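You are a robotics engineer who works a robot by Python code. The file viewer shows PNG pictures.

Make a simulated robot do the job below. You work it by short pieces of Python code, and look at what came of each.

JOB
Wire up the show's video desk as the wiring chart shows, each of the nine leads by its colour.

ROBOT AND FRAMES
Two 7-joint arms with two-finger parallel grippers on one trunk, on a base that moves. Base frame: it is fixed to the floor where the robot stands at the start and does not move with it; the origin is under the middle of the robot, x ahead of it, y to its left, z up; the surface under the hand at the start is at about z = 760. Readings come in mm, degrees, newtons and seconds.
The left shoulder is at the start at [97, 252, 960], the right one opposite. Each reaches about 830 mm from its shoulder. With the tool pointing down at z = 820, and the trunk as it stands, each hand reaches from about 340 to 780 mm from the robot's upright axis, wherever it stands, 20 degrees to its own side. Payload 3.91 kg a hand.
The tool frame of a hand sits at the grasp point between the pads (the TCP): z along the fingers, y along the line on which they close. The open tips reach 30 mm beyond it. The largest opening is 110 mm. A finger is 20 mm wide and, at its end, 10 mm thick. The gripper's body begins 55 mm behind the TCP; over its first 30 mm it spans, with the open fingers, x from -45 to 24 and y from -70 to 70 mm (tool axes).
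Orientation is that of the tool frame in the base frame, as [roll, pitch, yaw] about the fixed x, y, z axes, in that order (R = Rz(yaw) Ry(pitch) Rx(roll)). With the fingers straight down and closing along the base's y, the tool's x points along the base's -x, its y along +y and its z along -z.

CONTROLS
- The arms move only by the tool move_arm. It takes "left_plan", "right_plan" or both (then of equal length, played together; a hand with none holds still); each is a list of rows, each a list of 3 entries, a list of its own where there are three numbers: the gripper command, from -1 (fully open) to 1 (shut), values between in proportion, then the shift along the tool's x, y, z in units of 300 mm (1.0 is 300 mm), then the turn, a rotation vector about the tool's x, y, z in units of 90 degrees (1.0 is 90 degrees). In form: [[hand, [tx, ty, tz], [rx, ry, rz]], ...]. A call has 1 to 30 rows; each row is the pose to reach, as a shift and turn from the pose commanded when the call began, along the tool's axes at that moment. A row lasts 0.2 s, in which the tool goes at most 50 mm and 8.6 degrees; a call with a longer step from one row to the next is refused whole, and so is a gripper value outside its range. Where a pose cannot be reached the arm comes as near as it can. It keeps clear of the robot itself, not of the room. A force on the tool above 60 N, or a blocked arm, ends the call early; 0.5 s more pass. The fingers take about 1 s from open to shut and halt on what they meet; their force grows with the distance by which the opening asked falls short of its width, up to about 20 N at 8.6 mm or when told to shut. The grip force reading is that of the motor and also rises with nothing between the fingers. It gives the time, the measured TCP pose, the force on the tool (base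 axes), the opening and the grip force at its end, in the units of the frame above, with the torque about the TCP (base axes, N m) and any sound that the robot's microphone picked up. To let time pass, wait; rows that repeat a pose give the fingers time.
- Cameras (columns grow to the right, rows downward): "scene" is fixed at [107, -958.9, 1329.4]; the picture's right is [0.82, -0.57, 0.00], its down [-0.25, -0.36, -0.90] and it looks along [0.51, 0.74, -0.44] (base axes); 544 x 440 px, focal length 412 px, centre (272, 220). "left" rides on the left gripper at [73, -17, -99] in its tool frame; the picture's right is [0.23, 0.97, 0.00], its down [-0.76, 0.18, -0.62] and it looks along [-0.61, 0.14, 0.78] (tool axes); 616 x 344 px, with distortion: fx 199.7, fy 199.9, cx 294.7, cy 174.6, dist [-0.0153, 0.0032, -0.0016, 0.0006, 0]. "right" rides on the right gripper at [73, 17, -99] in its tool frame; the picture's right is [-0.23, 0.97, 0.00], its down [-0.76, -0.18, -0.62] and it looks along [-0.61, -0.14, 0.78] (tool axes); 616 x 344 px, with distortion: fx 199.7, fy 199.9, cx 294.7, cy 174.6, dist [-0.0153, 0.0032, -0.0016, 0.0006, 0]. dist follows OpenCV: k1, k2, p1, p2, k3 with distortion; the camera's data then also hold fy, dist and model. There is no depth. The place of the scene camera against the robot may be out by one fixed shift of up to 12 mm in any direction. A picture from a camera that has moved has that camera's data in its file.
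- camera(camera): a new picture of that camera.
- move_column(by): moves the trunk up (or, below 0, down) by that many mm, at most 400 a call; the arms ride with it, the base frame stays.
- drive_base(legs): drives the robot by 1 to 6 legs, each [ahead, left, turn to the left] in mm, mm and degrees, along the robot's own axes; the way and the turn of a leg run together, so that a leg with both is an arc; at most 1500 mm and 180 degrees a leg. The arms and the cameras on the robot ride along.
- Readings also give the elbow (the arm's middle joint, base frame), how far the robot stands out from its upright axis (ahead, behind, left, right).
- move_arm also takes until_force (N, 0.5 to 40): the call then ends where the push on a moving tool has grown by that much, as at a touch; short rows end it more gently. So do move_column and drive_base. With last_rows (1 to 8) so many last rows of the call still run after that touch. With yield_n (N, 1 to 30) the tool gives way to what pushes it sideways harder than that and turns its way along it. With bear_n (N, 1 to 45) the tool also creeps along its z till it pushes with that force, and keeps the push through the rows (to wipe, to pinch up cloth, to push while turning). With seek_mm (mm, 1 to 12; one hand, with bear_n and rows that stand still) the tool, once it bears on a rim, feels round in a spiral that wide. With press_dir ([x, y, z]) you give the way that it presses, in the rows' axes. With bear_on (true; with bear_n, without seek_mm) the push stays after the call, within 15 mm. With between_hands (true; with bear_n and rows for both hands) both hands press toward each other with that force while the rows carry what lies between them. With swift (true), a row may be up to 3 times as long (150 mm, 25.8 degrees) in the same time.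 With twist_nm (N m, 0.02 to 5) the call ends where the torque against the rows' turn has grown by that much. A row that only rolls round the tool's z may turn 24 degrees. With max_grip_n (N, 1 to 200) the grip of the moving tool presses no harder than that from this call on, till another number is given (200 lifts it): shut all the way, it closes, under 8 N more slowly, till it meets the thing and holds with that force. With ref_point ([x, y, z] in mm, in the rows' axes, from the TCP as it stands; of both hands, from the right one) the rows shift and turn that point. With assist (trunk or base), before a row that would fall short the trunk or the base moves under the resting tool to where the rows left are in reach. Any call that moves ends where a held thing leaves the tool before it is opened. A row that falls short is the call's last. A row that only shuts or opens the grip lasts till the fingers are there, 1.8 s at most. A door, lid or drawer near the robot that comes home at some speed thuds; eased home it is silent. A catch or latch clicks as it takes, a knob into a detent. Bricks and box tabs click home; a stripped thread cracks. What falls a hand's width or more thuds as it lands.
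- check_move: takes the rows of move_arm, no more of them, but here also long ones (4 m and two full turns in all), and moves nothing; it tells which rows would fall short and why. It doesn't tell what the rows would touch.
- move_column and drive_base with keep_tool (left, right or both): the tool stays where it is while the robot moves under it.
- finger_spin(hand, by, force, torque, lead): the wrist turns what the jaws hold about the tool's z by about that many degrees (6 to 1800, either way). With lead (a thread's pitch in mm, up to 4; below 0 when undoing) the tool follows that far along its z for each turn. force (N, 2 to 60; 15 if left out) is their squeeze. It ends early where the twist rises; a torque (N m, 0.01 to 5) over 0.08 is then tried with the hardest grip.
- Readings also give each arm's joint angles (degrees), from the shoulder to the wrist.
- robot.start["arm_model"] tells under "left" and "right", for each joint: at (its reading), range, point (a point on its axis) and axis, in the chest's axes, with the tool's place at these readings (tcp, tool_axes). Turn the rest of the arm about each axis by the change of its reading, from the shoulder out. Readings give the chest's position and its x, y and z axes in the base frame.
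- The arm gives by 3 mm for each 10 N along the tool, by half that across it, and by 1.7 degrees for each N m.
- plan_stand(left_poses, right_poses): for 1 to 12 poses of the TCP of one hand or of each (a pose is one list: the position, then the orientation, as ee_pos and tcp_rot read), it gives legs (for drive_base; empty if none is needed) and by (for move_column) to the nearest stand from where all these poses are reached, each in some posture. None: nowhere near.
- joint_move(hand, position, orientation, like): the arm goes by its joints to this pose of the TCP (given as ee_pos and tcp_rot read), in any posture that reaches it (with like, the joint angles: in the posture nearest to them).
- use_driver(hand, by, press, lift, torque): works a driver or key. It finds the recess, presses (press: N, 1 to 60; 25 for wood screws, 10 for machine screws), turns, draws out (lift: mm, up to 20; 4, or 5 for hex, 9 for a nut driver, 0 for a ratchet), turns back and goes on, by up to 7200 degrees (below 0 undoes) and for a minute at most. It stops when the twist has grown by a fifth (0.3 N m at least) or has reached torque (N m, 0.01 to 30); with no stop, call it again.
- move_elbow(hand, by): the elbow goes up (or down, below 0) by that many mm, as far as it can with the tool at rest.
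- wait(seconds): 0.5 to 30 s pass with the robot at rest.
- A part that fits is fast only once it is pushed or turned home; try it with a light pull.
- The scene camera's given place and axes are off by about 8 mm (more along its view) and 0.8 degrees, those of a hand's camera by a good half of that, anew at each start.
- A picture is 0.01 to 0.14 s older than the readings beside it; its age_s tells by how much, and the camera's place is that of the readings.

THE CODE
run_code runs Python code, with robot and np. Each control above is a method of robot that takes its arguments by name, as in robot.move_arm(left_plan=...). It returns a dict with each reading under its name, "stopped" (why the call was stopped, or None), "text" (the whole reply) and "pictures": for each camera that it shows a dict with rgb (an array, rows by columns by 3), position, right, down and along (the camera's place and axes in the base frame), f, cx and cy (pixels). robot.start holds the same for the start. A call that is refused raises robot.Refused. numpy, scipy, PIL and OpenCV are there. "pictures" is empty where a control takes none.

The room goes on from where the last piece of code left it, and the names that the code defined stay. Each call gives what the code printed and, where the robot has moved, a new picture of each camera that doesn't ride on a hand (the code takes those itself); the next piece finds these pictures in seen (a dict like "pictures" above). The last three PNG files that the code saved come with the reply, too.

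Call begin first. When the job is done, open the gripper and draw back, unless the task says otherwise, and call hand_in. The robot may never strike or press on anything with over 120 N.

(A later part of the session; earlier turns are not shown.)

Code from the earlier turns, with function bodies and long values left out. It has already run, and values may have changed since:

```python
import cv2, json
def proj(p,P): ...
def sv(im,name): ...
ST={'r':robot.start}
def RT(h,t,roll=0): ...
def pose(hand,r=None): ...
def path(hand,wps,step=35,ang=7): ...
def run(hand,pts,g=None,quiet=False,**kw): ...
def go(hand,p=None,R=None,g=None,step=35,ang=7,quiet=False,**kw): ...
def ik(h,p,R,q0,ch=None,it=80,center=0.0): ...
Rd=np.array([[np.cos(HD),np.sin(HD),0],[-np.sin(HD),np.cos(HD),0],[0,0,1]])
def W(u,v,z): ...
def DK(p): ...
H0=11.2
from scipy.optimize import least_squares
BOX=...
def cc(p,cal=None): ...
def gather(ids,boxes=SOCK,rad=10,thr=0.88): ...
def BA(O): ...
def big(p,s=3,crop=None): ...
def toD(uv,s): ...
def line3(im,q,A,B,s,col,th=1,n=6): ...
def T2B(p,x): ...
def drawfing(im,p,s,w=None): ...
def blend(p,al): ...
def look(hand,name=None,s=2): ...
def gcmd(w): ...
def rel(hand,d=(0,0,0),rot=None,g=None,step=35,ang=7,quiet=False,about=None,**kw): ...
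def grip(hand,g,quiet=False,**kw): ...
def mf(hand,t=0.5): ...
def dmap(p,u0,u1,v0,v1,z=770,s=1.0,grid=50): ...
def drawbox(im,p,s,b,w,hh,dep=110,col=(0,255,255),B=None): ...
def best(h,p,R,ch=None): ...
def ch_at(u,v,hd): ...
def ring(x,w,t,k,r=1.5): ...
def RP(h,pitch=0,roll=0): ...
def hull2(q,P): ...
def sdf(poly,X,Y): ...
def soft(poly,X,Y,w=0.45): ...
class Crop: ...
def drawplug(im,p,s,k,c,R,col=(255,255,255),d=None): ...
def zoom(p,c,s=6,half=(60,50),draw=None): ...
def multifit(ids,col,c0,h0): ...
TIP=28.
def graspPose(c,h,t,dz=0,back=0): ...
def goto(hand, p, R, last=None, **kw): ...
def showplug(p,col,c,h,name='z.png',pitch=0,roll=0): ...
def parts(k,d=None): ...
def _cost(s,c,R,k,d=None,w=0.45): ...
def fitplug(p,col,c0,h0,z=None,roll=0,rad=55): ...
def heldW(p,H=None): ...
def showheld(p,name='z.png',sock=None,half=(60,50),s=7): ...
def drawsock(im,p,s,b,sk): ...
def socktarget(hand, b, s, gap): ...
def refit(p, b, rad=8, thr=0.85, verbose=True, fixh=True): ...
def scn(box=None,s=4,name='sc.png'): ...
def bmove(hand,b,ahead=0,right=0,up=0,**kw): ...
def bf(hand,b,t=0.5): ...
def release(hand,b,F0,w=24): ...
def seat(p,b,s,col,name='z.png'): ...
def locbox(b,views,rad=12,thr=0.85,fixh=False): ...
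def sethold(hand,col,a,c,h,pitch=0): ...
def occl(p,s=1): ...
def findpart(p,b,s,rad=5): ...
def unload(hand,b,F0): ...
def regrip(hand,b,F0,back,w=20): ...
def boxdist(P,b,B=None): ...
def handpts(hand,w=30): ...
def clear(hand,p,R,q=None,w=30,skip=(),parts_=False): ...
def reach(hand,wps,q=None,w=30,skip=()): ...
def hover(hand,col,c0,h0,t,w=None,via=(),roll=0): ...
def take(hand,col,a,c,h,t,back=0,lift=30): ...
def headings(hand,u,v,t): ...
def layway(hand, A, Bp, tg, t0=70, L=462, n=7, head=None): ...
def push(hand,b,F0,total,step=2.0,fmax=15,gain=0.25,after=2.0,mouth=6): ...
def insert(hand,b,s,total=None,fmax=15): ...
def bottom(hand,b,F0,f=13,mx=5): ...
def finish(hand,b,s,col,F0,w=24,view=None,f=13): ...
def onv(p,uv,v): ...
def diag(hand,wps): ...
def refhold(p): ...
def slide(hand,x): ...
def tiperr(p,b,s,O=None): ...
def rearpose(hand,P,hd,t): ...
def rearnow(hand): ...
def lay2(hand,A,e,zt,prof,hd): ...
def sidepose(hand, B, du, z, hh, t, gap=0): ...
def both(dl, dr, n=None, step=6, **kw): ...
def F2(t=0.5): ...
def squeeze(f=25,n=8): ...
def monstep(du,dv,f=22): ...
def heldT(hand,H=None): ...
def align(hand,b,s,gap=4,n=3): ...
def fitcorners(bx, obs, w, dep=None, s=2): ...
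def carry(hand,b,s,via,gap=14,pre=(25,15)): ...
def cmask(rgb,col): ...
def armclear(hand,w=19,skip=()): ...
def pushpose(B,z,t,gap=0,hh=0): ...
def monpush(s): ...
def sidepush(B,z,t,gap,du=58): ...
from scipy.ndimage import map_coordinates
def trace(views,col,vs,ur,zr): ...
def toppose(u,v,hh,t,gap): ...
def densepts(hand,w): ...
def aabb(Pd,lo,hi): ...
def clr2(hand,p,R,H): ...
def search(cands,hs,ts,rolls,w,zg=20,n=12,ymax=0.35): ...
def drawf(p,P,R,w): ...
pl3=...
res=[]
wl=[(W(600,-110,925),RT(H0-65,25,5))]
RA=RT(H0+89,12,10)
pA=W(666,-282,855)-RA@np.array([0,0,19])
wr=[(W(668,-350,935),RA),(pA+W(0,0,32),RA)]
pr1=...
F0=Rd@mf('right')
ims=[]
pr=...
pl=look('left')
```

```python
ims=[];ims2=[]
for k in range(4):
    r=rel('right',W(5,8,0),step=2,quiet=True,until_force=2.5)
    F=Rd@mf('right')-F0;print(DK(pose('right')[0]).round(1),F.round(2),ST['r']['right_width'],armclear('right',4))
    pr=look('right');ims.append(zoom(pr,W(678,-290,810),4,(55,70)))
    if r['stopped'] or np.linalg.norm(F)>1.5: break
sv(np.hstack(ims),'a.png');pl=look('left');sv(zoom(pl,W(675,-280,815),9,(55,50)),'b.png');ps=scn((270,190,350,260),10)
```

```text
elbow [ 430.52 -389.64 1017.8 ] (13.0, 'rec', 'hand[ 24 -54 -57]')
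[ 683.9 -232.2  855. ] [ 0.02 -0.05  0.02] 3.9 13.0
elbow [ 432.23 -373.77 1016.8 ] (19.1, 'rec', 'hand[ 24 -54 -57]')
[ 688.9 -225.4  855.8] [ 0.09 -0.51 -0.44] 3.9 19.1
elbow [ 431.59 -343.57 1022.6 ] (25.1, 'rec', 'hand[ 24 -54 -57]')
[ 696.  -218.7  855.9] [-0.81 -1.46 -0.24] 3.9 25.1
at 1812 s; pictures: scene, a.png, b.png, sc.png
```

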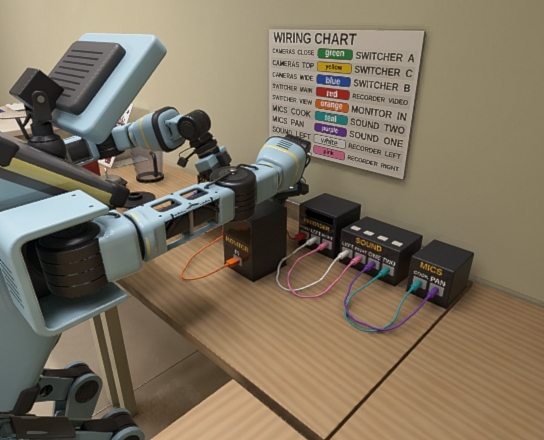

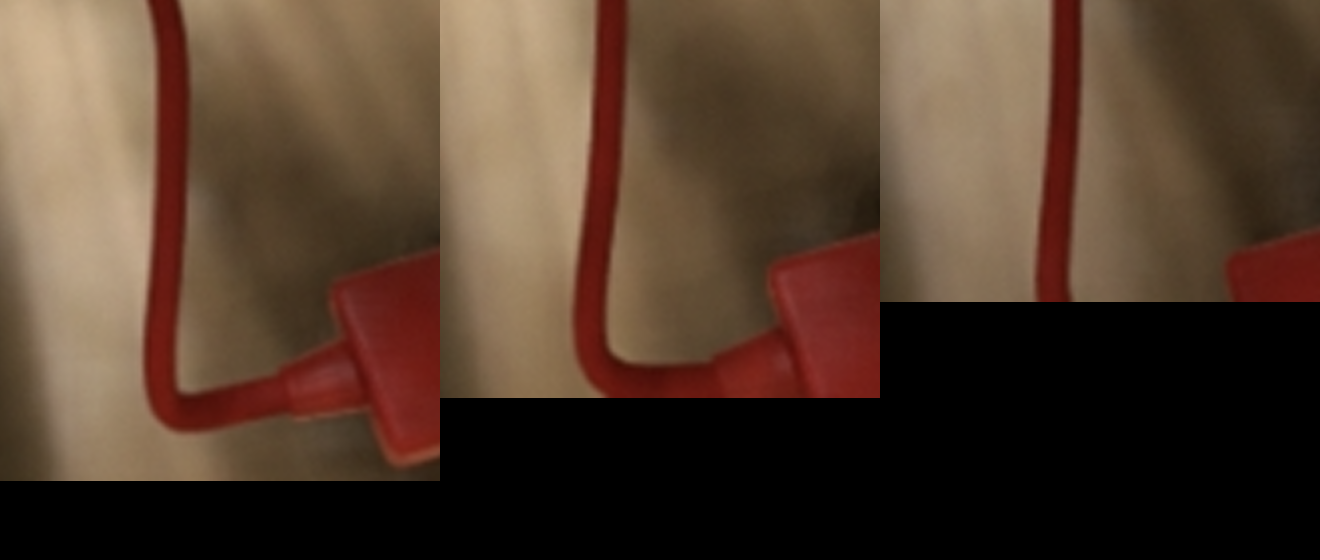

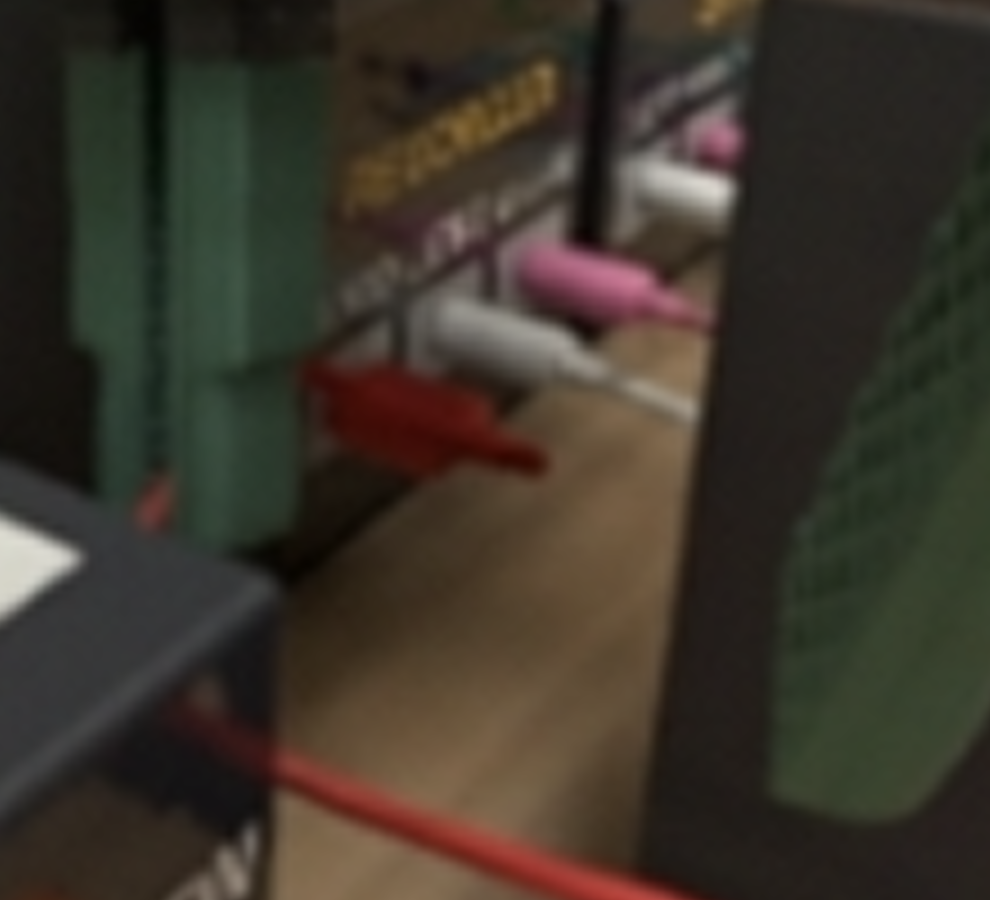

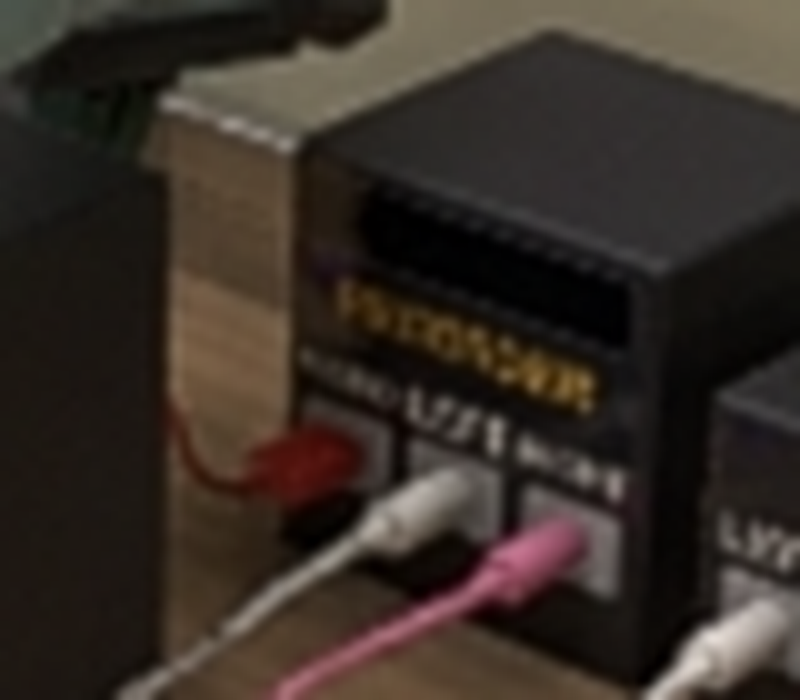

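```python
for k in range(4):
    F=Rd@mf('right')-F0;T=np.linalg.norm(F)
    dv=-2.5+np.clip((2.2-T)*1.2,-2,2)
    r=rel('right',W(5,dv,-2),step=2,quiet=True,until_force=2.5)
    F=Rd@mf('right')-F0;print(DK(pose('right')[0]).round(1),F.round(2),armclear('right',4))
    if r['stopped'] or np.linalg.norm(F)>3.5: break
pl=look('left');i1=zoom(pl,W(675,-280,815),9,(45,45))
rel('right',W(-1,-2,0),step=2,quiet=True)
grip('right',gcmd(20),quiet=True)
rel('right',W(0,-3,35),step=8,quiet=True,until_force=3)
wr=[(W(675,-300,915),RA)]
if reach('right',wr,w=20): run('right',path('right',wr,step=15,ang=5),quiet=True)
grip('right',gcmd(50),quiet=True)
pr=look('right','r.png',2);pl=look('left');sv(np.hstack([i1,zoom(pl,W(675,-280,815),9,(45,45))]),'b.png')
def grid_(p):
    def d(im,s):
        q=cc(p)
        for u in(660,665,670,675,680):
            line3(im,q,W(u,-320,800),W(u,-260,800),s,(0,255,255) if u==670 else (255,255,0))
    return d
sv(zoom(pr,W(680,-290,802),9,(55,50),grid_(pr)),'a.png')
```

```text
elbow [ 428.33 -325.5  1020.6 ] (24.5, 'rec', 'hand[ 24 -54 -57]')
[ 700.3 -218.7  853.9] [-0.28 -1.   -0.65] 24.5
elbow [ 424.77 -305.42 1024.1 ] (24.3, 'rec', 'hand[ 24 -54 -57]')
[ 699.2 -218.5  852.5] [-0.35 -0.8  -0.28] 24.3
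elbow [ 424.77 -305.42 1024.1 ] (24.0, 'rec', 'hand[ 24 -54 -57]')
[ 699.1 -218.8  852.3] [-0.36 -0.95 -0.48] 24.0
elbow [ 428.25 -310.49 1021.  ] (23.0, 'rec', 'hand[ 24 -54 -57]')
[ 702.  -219.6  851.7] [-0.42 -0.81 -0.3 ] 23.0
reach err 0.0 margin 14.2 clear (15.5, 'rec', 'hand[ 10 -23  10]') [ 685. -270.  904.] q [ 135.   20.  -91.   44.  110. -101.  -61.]
at 1827 s; pictures: scene, r.png, b.png, a.png
```

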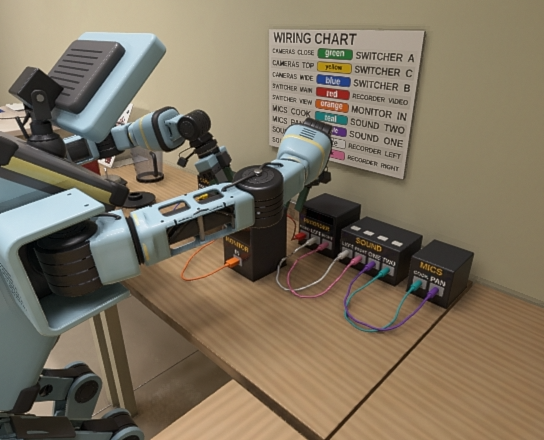

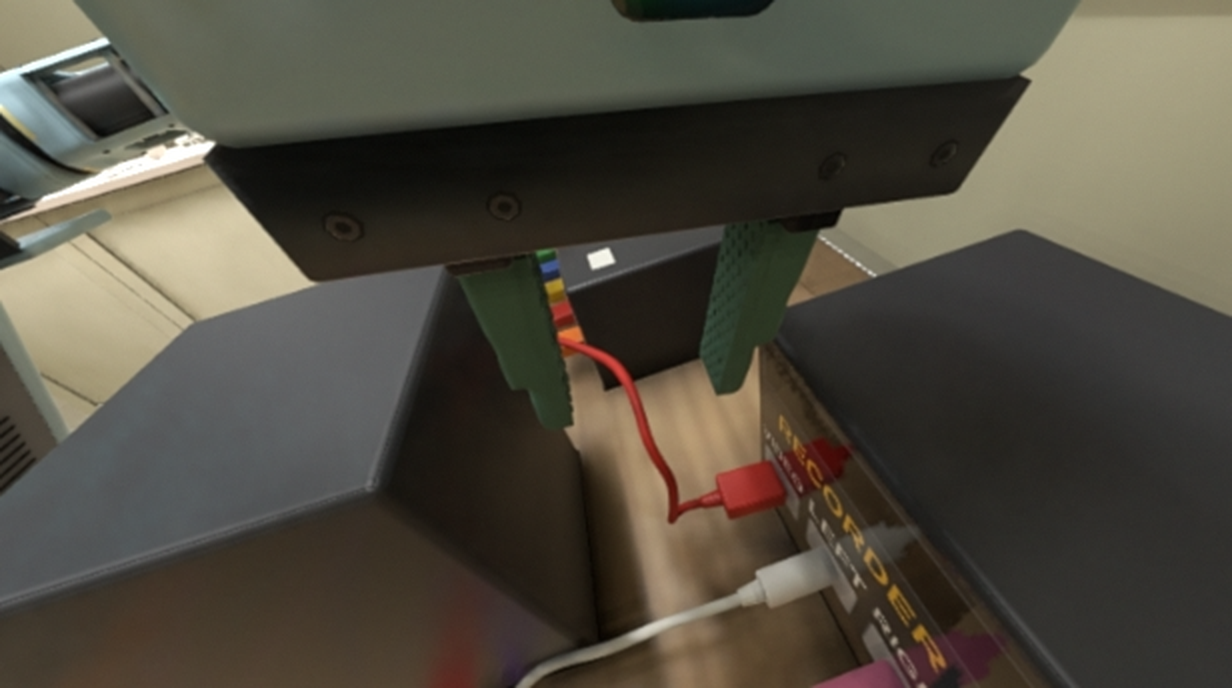

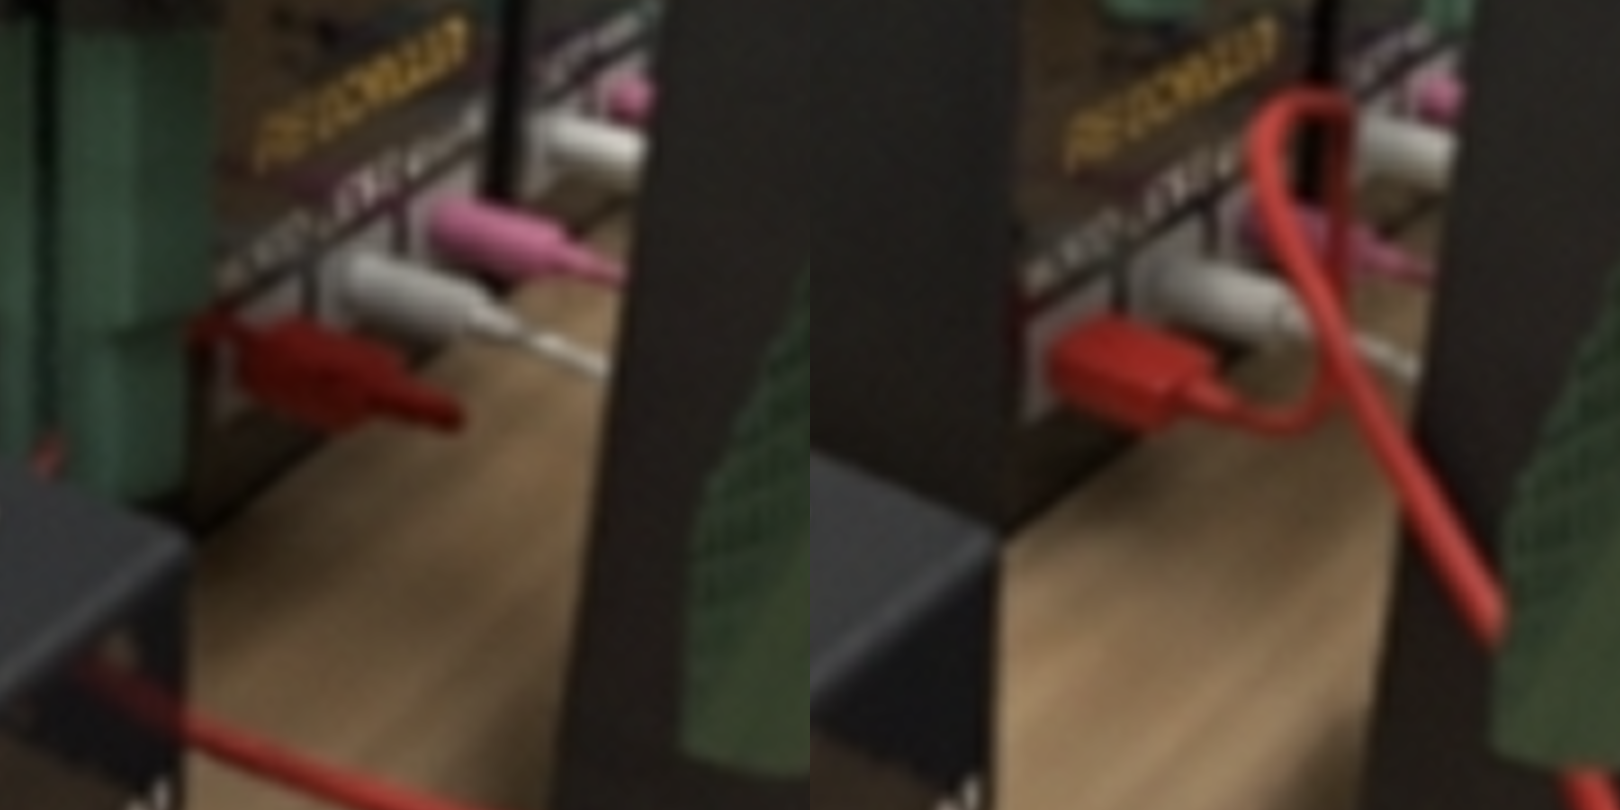

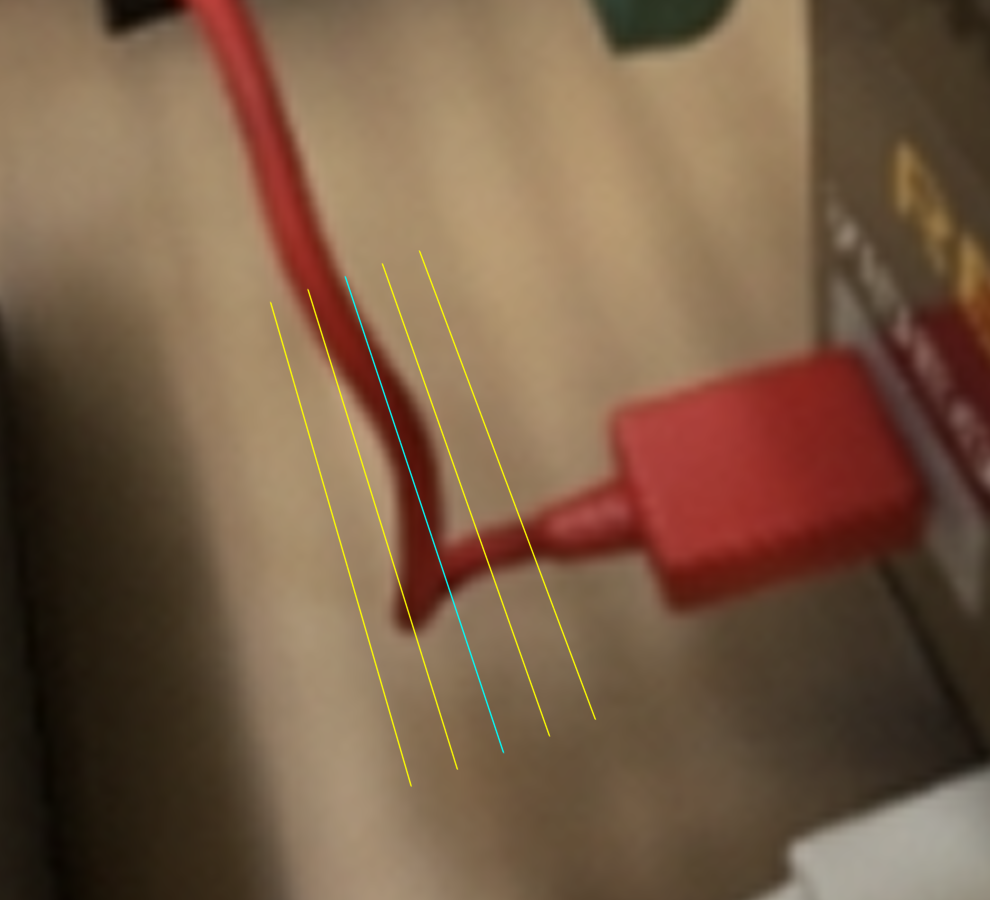

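```python
V=[pr,pl]
wr=[(W(668,-350,935),RA),(W(660,-420,935),RT(H0+85,22))]
if reach('right',wr,w=50): run('right',path('right',wr,step=20,ang=5),quiet=True)
pr2=look('right');V.append(pr2)
wl=[(W(625,-150,930),RT(H0-78,22,5))]
if reach('left',wl,w=70): run('left',path('left',wl,step=20,ang=6),quiet=True)
pl2=look('left','l.png',2);V.append(pl2)
trace(V,'red',range(-185,-300,-8),(570,690),(810,890))
im=big(pl2,2);drawbox(im,pl2,2,'mon',120,170,118);sv(im,'l.png')
im=big(pr2,2);drawbox(im,pr2,2,'mon',120,170,118);drawbox(im,pr2,2,'rec',130,125,118);sv(im,'r.png')
```

```text
reach err 0.0 margin 9.7 clear (17.9, 'rec', 'hand[-10 -35  27]') [ 673. -316.  921.] q [133.  43. -84.  60. 110. -93. -64.]
reach err 0.0 margin 30.9 clear (36.7, 'mon', 'hand[-10 -45  27]') [ 625. -150.  930.] q [129.   8. -78.  70.  91. -80. -17.]
-185 574.5 841.5 0.3
-193 571.5 829.5 0.34
-201 645.0 861.0 0.7
-209 645.0 864.0 0.65
-217 663.0 859.5 0.98
-225 666.0 856.5 1.22
-233 672.0 850.5 1.21
-241 673.5 846.0 1.24
-249 675.0 840.0 1.24
-257 676.5 835.5 1.23
-265 663.0 876.0 1.25
-273 666.0 873.0 1.24
-281 667.5 874.5 1.22
-289 670.5 853.5 1.22
-297 672.0 849.0 1.21
at 1831 s; pictures: scene, l.png, r.png
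```

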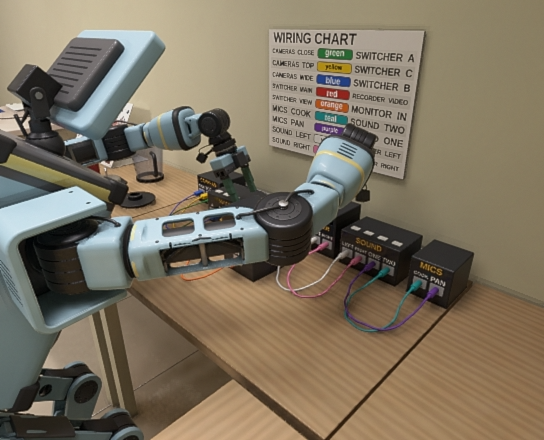

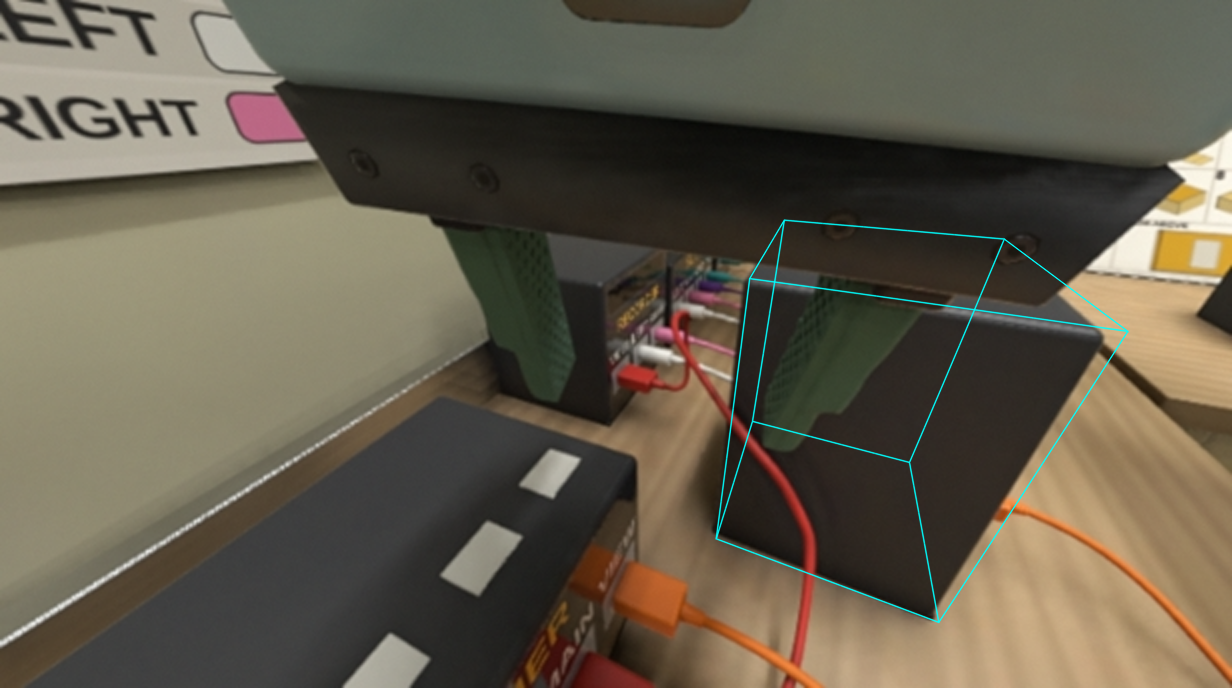

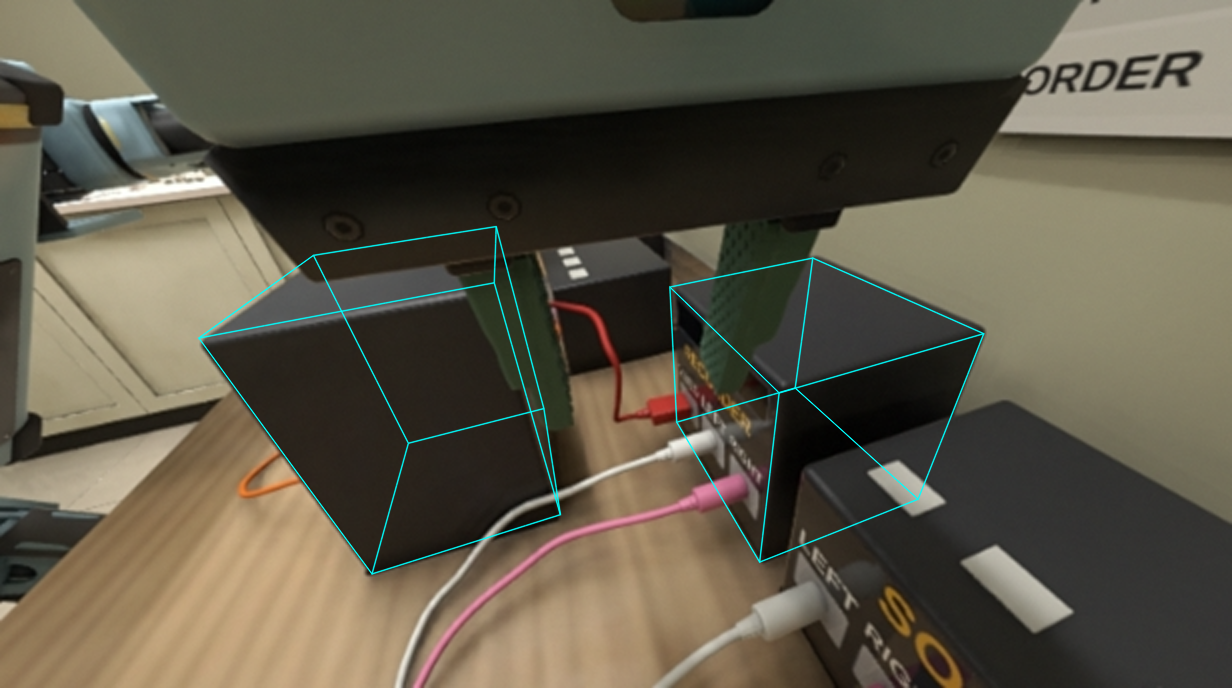

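```python
wl=[(W(600,-110,925),RT(H0-60,25,5)),(W(600,-130,905),RT(H0-35,35,0))]
if reach('left',wl,w=70): run('left',path('left',wl,step=20,ang=6),quiet=True)
pl3=look('left','l.png',2);V.append(pl3)
from scipy.ndimage import distance_transform_edt as edt
from scipy.interpolate import CubicSpline
def fitcable(views,col,P0,L=None,ends=True):
    DT=[edt(cmask(p['rgb'],col)<0.5) for p in views];Q=[cc(p) for p in views]
    P0=np.array(P0,float);t=np.r_[0,np.cumsum(np.linalg.norm(np.diff(P0,axis=0),axis=1))];ts=np.linspace(0,t[-1],90)
    def curve(x): return CubicSpline(t,np.r_[P0[:1],x.reshape(-1,3),P0[-1:]])(ts)
    def f(x):
        C=curve(x);o=[]
        for q,D in zip(Q,DT):
            uv=proj(q,C@Rd);o.append(map_coordinates(D,[uv[:,1],uv[:,0]],order=1,mode='nearest'))
        seg=np.linalg.norm(np.diff(C,axis=0),axis=1)
        return np.r_[np.concatenate(o),np.diff(C,2,axis=0).ravel()*0.5,(seg-seg.mean())*0.7]
    x=P0[1:-1].ravel()
    for fs in(8,3,1): x=least_squares(f,x,loss='cauchy',f_scale=fs).x
    C=curve(x);return C,np.r_[0,np.cumsum(np.linalg.norm(np.diff(C,axis=0),axis=1))]
P0=[(681,-304,800),(666,-305,812),(670,-295,850),(664,-268,874),(645,-238,868),(610,-208,850),(572,-190,830),(556,-160,800),(570,-125,790),(590,-110,797),(603,-106,800)]
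C,S_=fitcable(V,'red',P0)
for c,s in list(zip(C,S_))[::4]: print(round(s),c.round())
ims=[]
for p in(pl3,pl2,pr):
    im=big(p,2)
    for a,b in zip(C[:-1],C[1:]): line3(im,cc(p),W(*a),W(*b),2,(255,255,0))
    ims.append(im[200:,400:950])
sv(np.hstack(ims),'a.png')
```

```text
reach err 0.0 margin 34.6 clear (18.0, 'sw', 'hand[10 45 27]') [ 600. -130.  905.] q [125.  18. -82.  96.  66. -73.  45.]
0 [ 681. -304.  800.]
4 [ 681. -301.  802.]
8 [ 678. -302.  801.]
13 [ 673. -300.  802.]
25 [ 670. -291.  809.]
47 [ 671. -273.  822.]
72 [ 670. -253.  837.]
91 [ 665. -239.  849.]
106 [ 657. -230.  857.]
117 [ 649. -224.  859.]
124 [ 644. -219.  857.]
128 [ 643. -218.  854.]
134 [ 649. -221.  855.]
143 [ 655. -226.  858.]
150 [ 651. -228.  858.]
179 [ 624. -219.  851.]
224 [ 586. -200.  836.]
266 [ 562. -171.  819.]
307 [ 576. -136.  804.]
357 [ 614. -106.  796.]
389 [643. -96. 801.]
407 [ 644. -107.  813.]
439 [ 615. -110.  807.]
at 1834 s; pictures: scene, l.png, a.png
```

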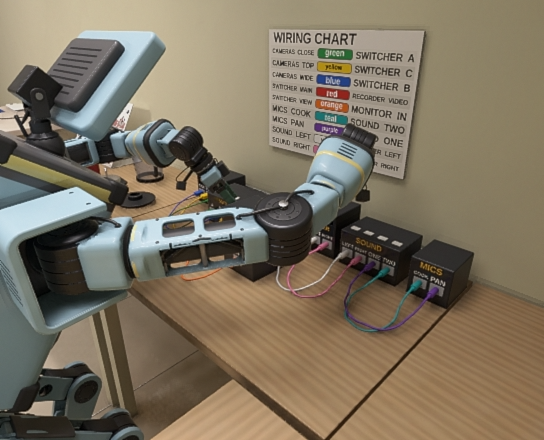

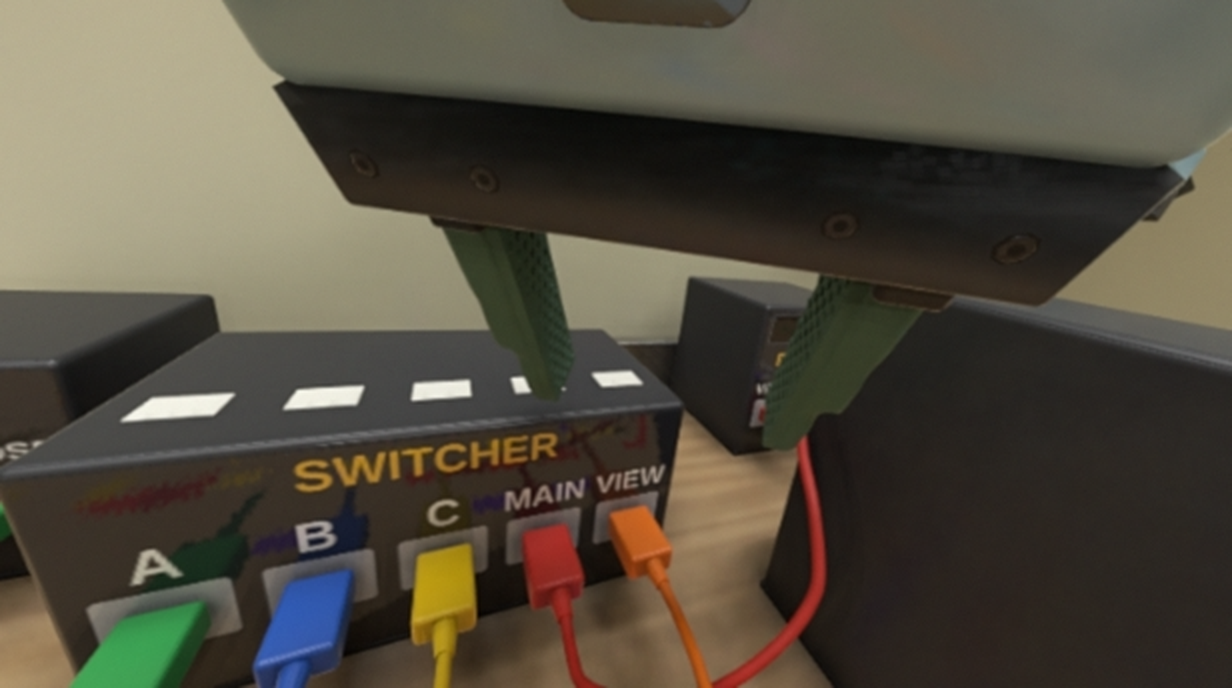

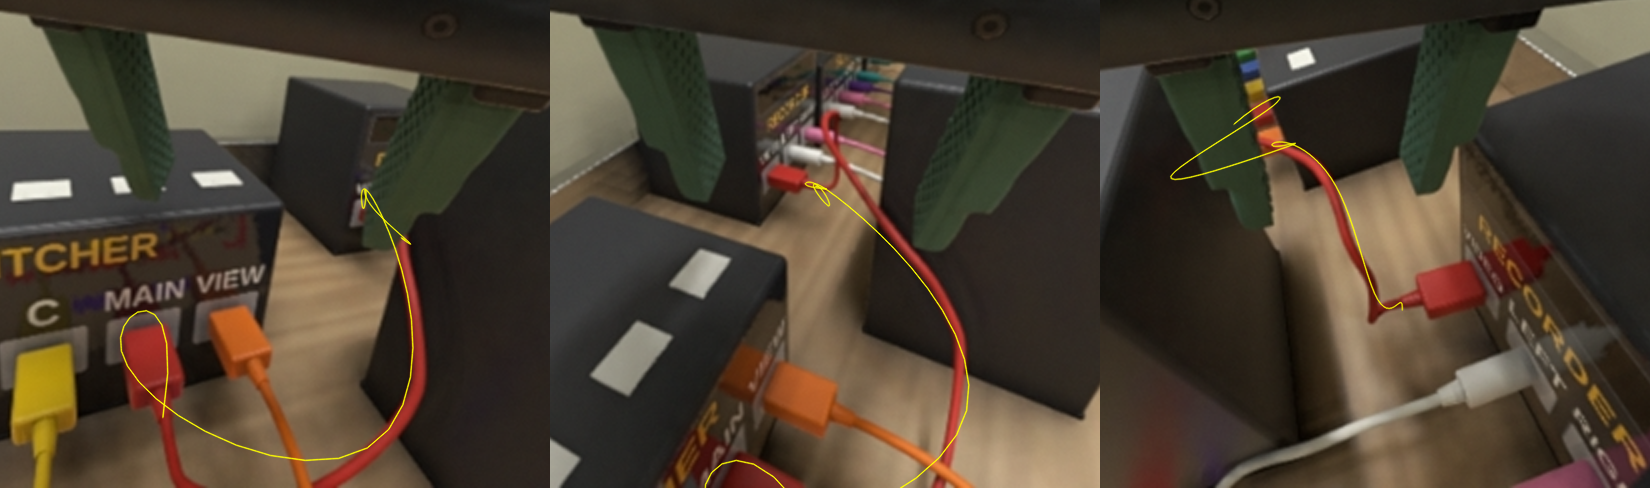

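```python
def traceu(views,col,us,vr,zr):
    Ms=[cv2.GaussianBlur(cmask(p['rgb'],col).astype(np.float32),(0,0),1.0) for p in views];out=[]
    for u in us:
        Vv,Z=np.meshgrid(np.arange(*vr,1.),np.arange(*zr,1.));P=np.stack([np.full_like(Vv,u),Vv,Z],-1)@Rd
        sc=1
        for p,M in zip(views,Ms):
            uv=proj(cc(p),P);sc=sc*(0.15+map_coordinates(M,[uv[...,1],uv[...,0]],order=1))
        i=np.unravel_index(sc.argmax(),sc.shape);print(u,Vv[i],Z[i],round(float(sc[i]),2));out.append((u,Vv[i],Z[i]))
    return np.array(out)
T_=traceu(V,'red',range(570,668,8),(-280,-175),(812,890))
```

```text
570 -191.0 828.0 0.04
578 -191.0 841.0 0.03
586 -212.0 824.0 0.01
594 -195.0 858.0 0.02
602 -209.0 850.0 0.03
610 -215.0 853.0 0.03
618 -227.0 849.0 0.02
626 -273.0 814.0 0.0
634 -210.0 888.0 0.0
642 -235.0 872.0 0.16
650 -246.0 875.0 0.23
658 -255.0 874.0 0.23
666 -273.0 874.0 0.24
at 1834 s; pictures: none, as the robot has not moved
```

```python
B=BOX['mon'].copy();B[2]=H0
pP,RP_=pushpose(B,808,28,gap=10)
for w_ in ((W(680,-110,935),RT(H0-80,25,0)),(W(660,-120,935),RT(H0-80,25,0))):
    wl=[(W(600,-110,935),RT(H0-55,28,0)),w_]
    if reach('left',wl,w=70):
        run('left',path('left',wl,step=20,ang=6),quiet=True);break
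grip('right',gcmd(80),quiet=True)
wr=[(W(600,-450,935),RT(H0+70,22)),(W(460,-440,920),RT(H0+35,25)),(pP+W(-25,-50,70),RT(H0+10,28)),(pP+W(-8,0,40),RP_),(pP,RP_)]
if reach('right',wr,w=80):
    run('right',path('right',wr[:-1],step=25,ang=6),quiet=True)
    pr=look('right','r.png',2)
pl=look('left','l.png',2);print(DK(pP))
```

```text
reach err 0.0 margin 28.4 clear (23.8, 'sw', 'hand[10 45 27]') [ 599. -124.  912.] q [128.   5. -75.  50.  97. -83. -36.]
reach err 0.0 margin 0.8 clear (10.3, 'mon', 'hand[-10  50  27]') [ 464. -275.  828.] q [123.  48. -91. 137.  59. -89.  90.]
[ 463.64 -274.98  828.03]
at 1841 s; pictures: scene, r.png, l.png
```

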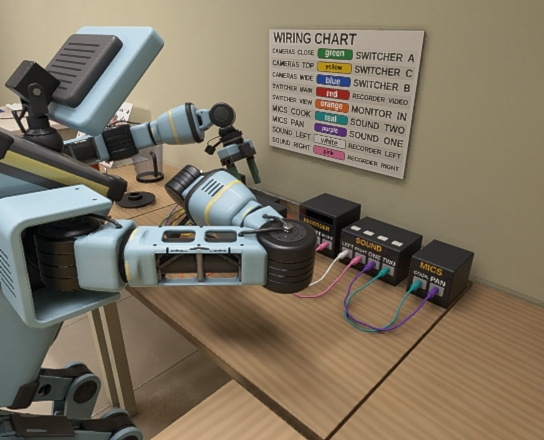

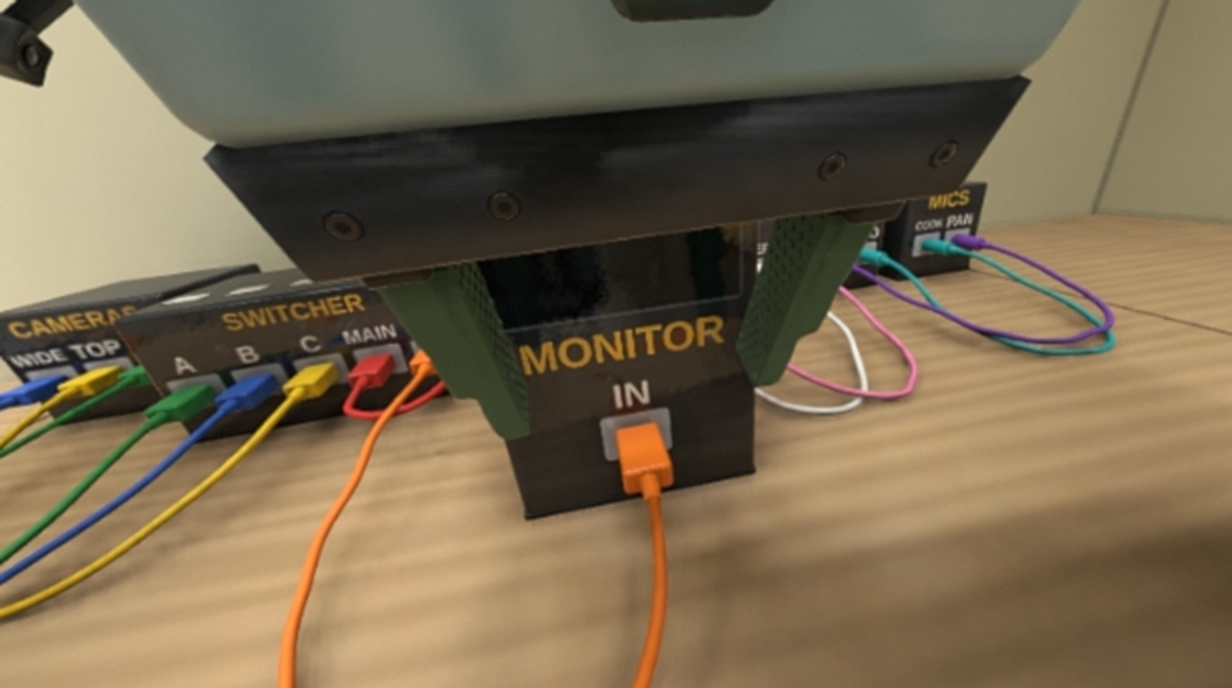

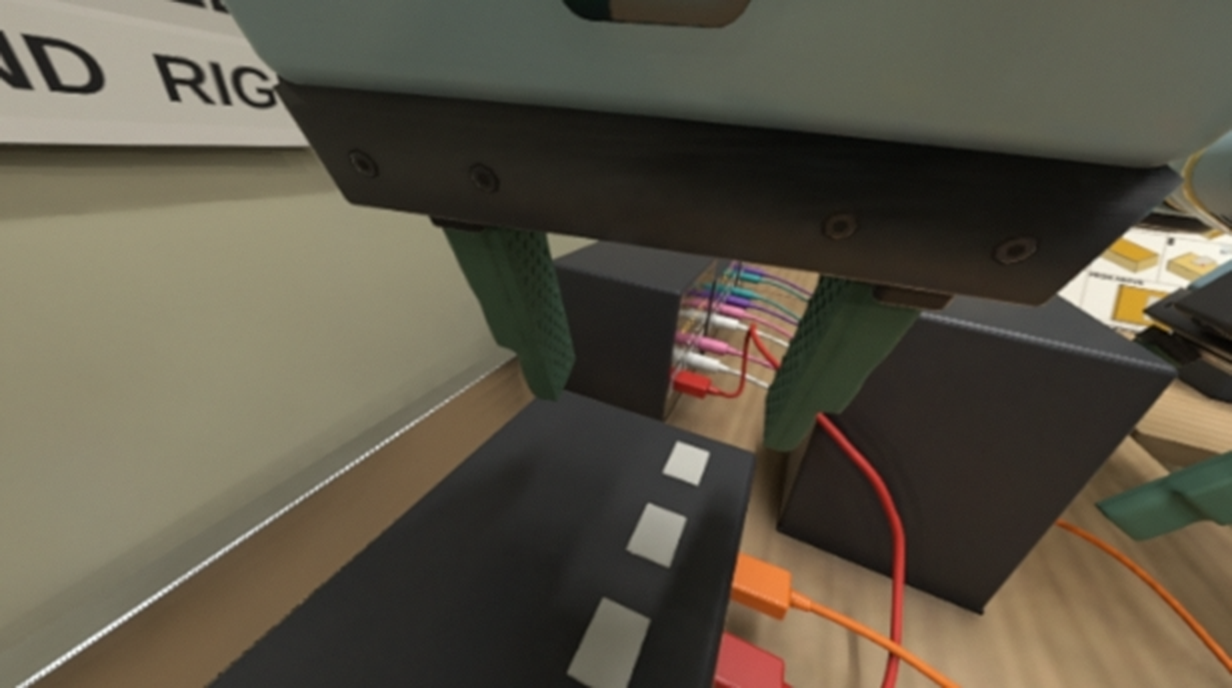

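```python
grip('left',-1,quiet=True)
fitcorners('mon',[(pr,-1,0,527,518),(pr,1,0,756,471),(pl,-1,0,983,612),(pl,-1,1,779,526)],120,118)
go('right',pP,RP_,step=10,until_force=4)
F0=Rd@mf('right')
rel('right',W(16,0,0),step=2,until_force=3,quiet=True)
def tipu(hand='right'):
    p,R=pose(hand);return DK(p+R@np.array([-10,0,TIP])).round(1)
print(tipu(),(Rd@mf('right')-F0).round(1))
ims=[]
for k in range(4):
    r=rel('right',W(10,0,0),step=2.5,until_force=17,quiet=True)
    F=Rd@mf('right')-F0;print(tipu(),F.round(1))
    pl=look('left');ims.append(zoom(pl,W(675,-290,820),6,(38,48)))
    if r['stopped'] or -F[0]>14: break
sv(np.hstack(ims),'a.png');sv(big(pl,2),'l.png')
```

```text
[ 495.45 -274.78    0.  ] -2.6449225121705773 depth 117.0 res [-0. -3.  1. -0.  1.  1.  0.  1.  0.]
t=1844.1 stopped=None
 right p=[510.5, -179.4, 827.5] rpy=[-179.8, 28.0, -168.7] F=[-0.2, 0.0, 0.9] T=[0.02, 0.02, -0.02] w=79.8 gf=0.0 q=[115.2, 48.0, -84.9, 136.7, 56.1, -92.3, 87.0]
 extra: {"right joints allow a turn about the tool's z of": [100.0, -280.0]}
t=1846.1 stopped=stopped in row 5 (right hand): the force on the tool changed by as much as was asked; the commanded pose now lies on the row's line, as far along as the tool got
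 right p=[514.5, -179.5, 828.9] rpy=[-179.8, 28.1, -168.7] F=[-1.6, 0.1, 0.0] T=[0.03, 0.04, -0.03] w=79.8 gf=0.1 q=[115.2, 47.9, -84.6, 135.7, 56.2, -91.9, 86.2]
 extra: {"right joints allow a turn about the tool's z of": [100.0, -280.0], 'stopped in row 5 (right hand)': "the force on the tool changed by as much as was asked; the commanded pose now lies on the row's line, as far along as the tool got"}
[ 491.8 -276.1  808.9] [-0.9  0.4 -0.2]
[ 497.6 -274.7  809.1] [-10.4   0.3   0.1]
[ 506.3 -275.4  808.5] [-11.1   0.1  -0.2]
[ 517.1 -275.8  808.6] [-10.7  -0.1   0.2]
[ 527.6 -275.   809.5] [-10.9  -0.2  -0.1]
at 1856 s; pictures: scene, a.png, l.png
```

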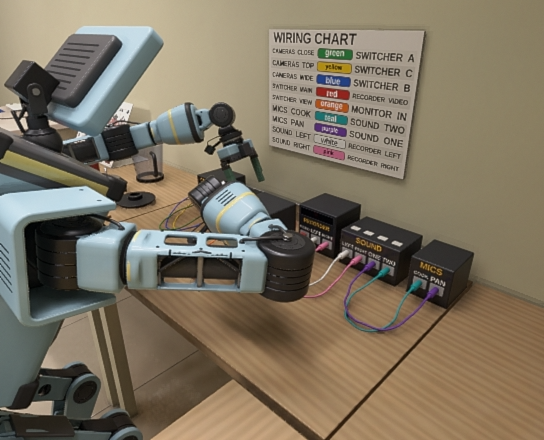

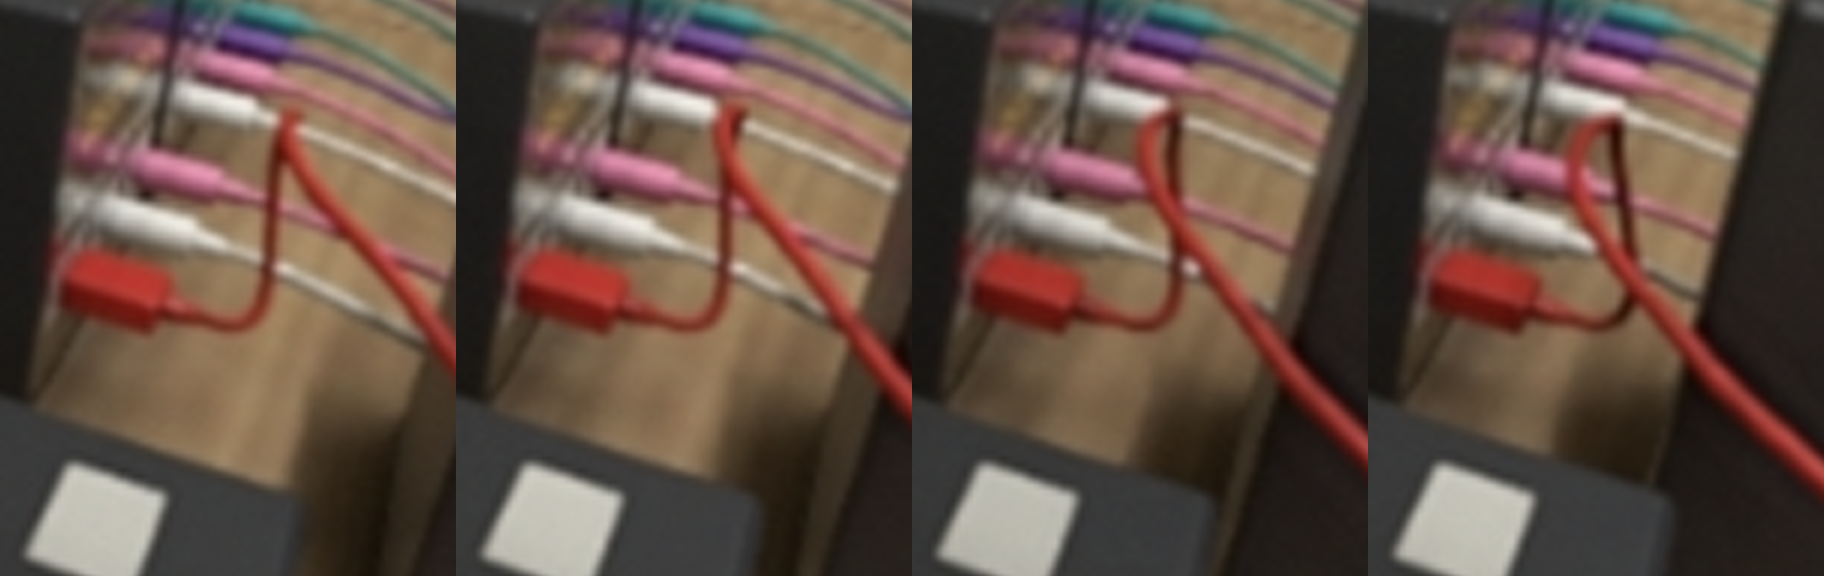

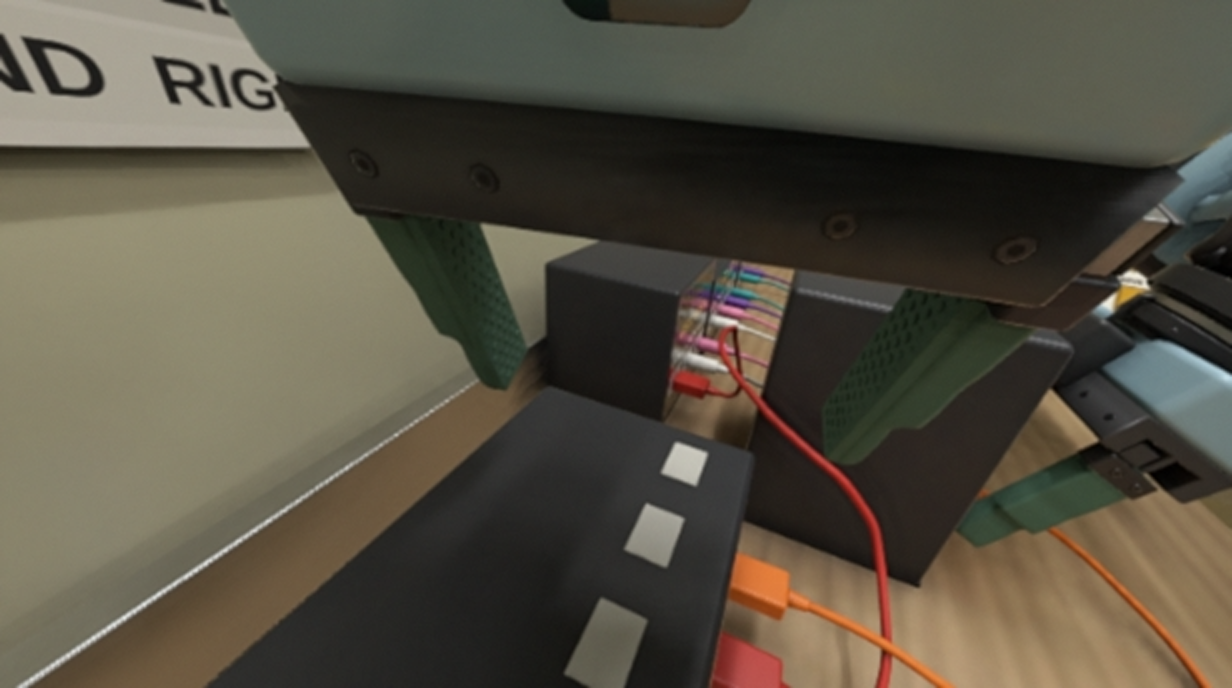

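```python
ims=[]
for k in range(7):
    if tipu()[0]>548.5: break
    r=rel('right',W(4,0,0),step=1.5,until_force=5,quiet=True)
    F=Rd@mf('right',1.0)-F0;print(tipu(),F.round(1))
    pl=look('left');ims.append(zoom(pl,W(682,-298,812),8,(28,36)))
    if r['stopped'] or -F[0]>13.3: break
sv(np.hstack(ims[-4:]),'a.png')
```

```text
t=1857.7 stopped=stopped in row 3 (right hand): the force on the tool changed by as much as was asked; the commanded pose now lies on the row's line, as far along as the tool got
 right p=[554.2, -173.1, 828.8] rpy=[-179.9, 27.7, -168.5] F=[-1.3, 0.7, 0.0] T=[-0.02, 0.03, 0.02] w=79.8 gf=0.0 q=[115.0, 46.5, -83.5, 127.8, 57.1, -89.1, 80.1]
 extra: {"right joints allow a turn about the tool's z of": [110.0, -280.0], 'stopped in row 3 (right hand)': "the force on the tool changed by as much as was asked; the commanded pose now lies on the row's line, as far along as the tool got"}
[ 530.9 -276.3  808.4] [-2.9  0.1  0.1]
at 1859 s; pictures: scene, a.png
```

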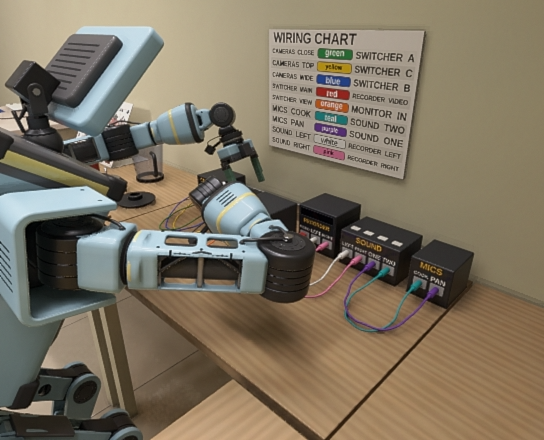

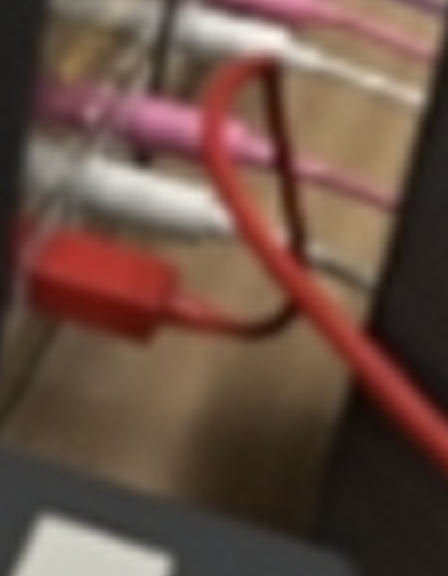

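```python
ims=[]
for k in range(9):
    if tipu()[0]>548.5: break
    r=rel('right',W(5,0,0),step=2.5,until_force=17,quiet=True)
    F=Rd@mf('right',1.0)-F0;print(tipu(),F.round(1))
    pl=look('left');ims.append(zoom(pl,W(682,-298,812),8,(28,36)))
    if r['stopped'] or -F[0]>13.3: break
sv(np.hstack(ims[-4:]),'a.png')
```

```text
[ 531.9 -274.4  808.1] [-11.    0.5   0.1]
[ 539.  -275.3  809.5] [-10.5   0.4   0.6]
[ 541.2 -275.9  809.4] [-10.8   0.2   0.4]
[ 544.9 -274.8  809.7] [-11.8   0.5   0.1]
[ 551.2 -275.5  808.2] [-13.9   0.3   0.4]
at 1872 s; pictures: scene, a.png
```

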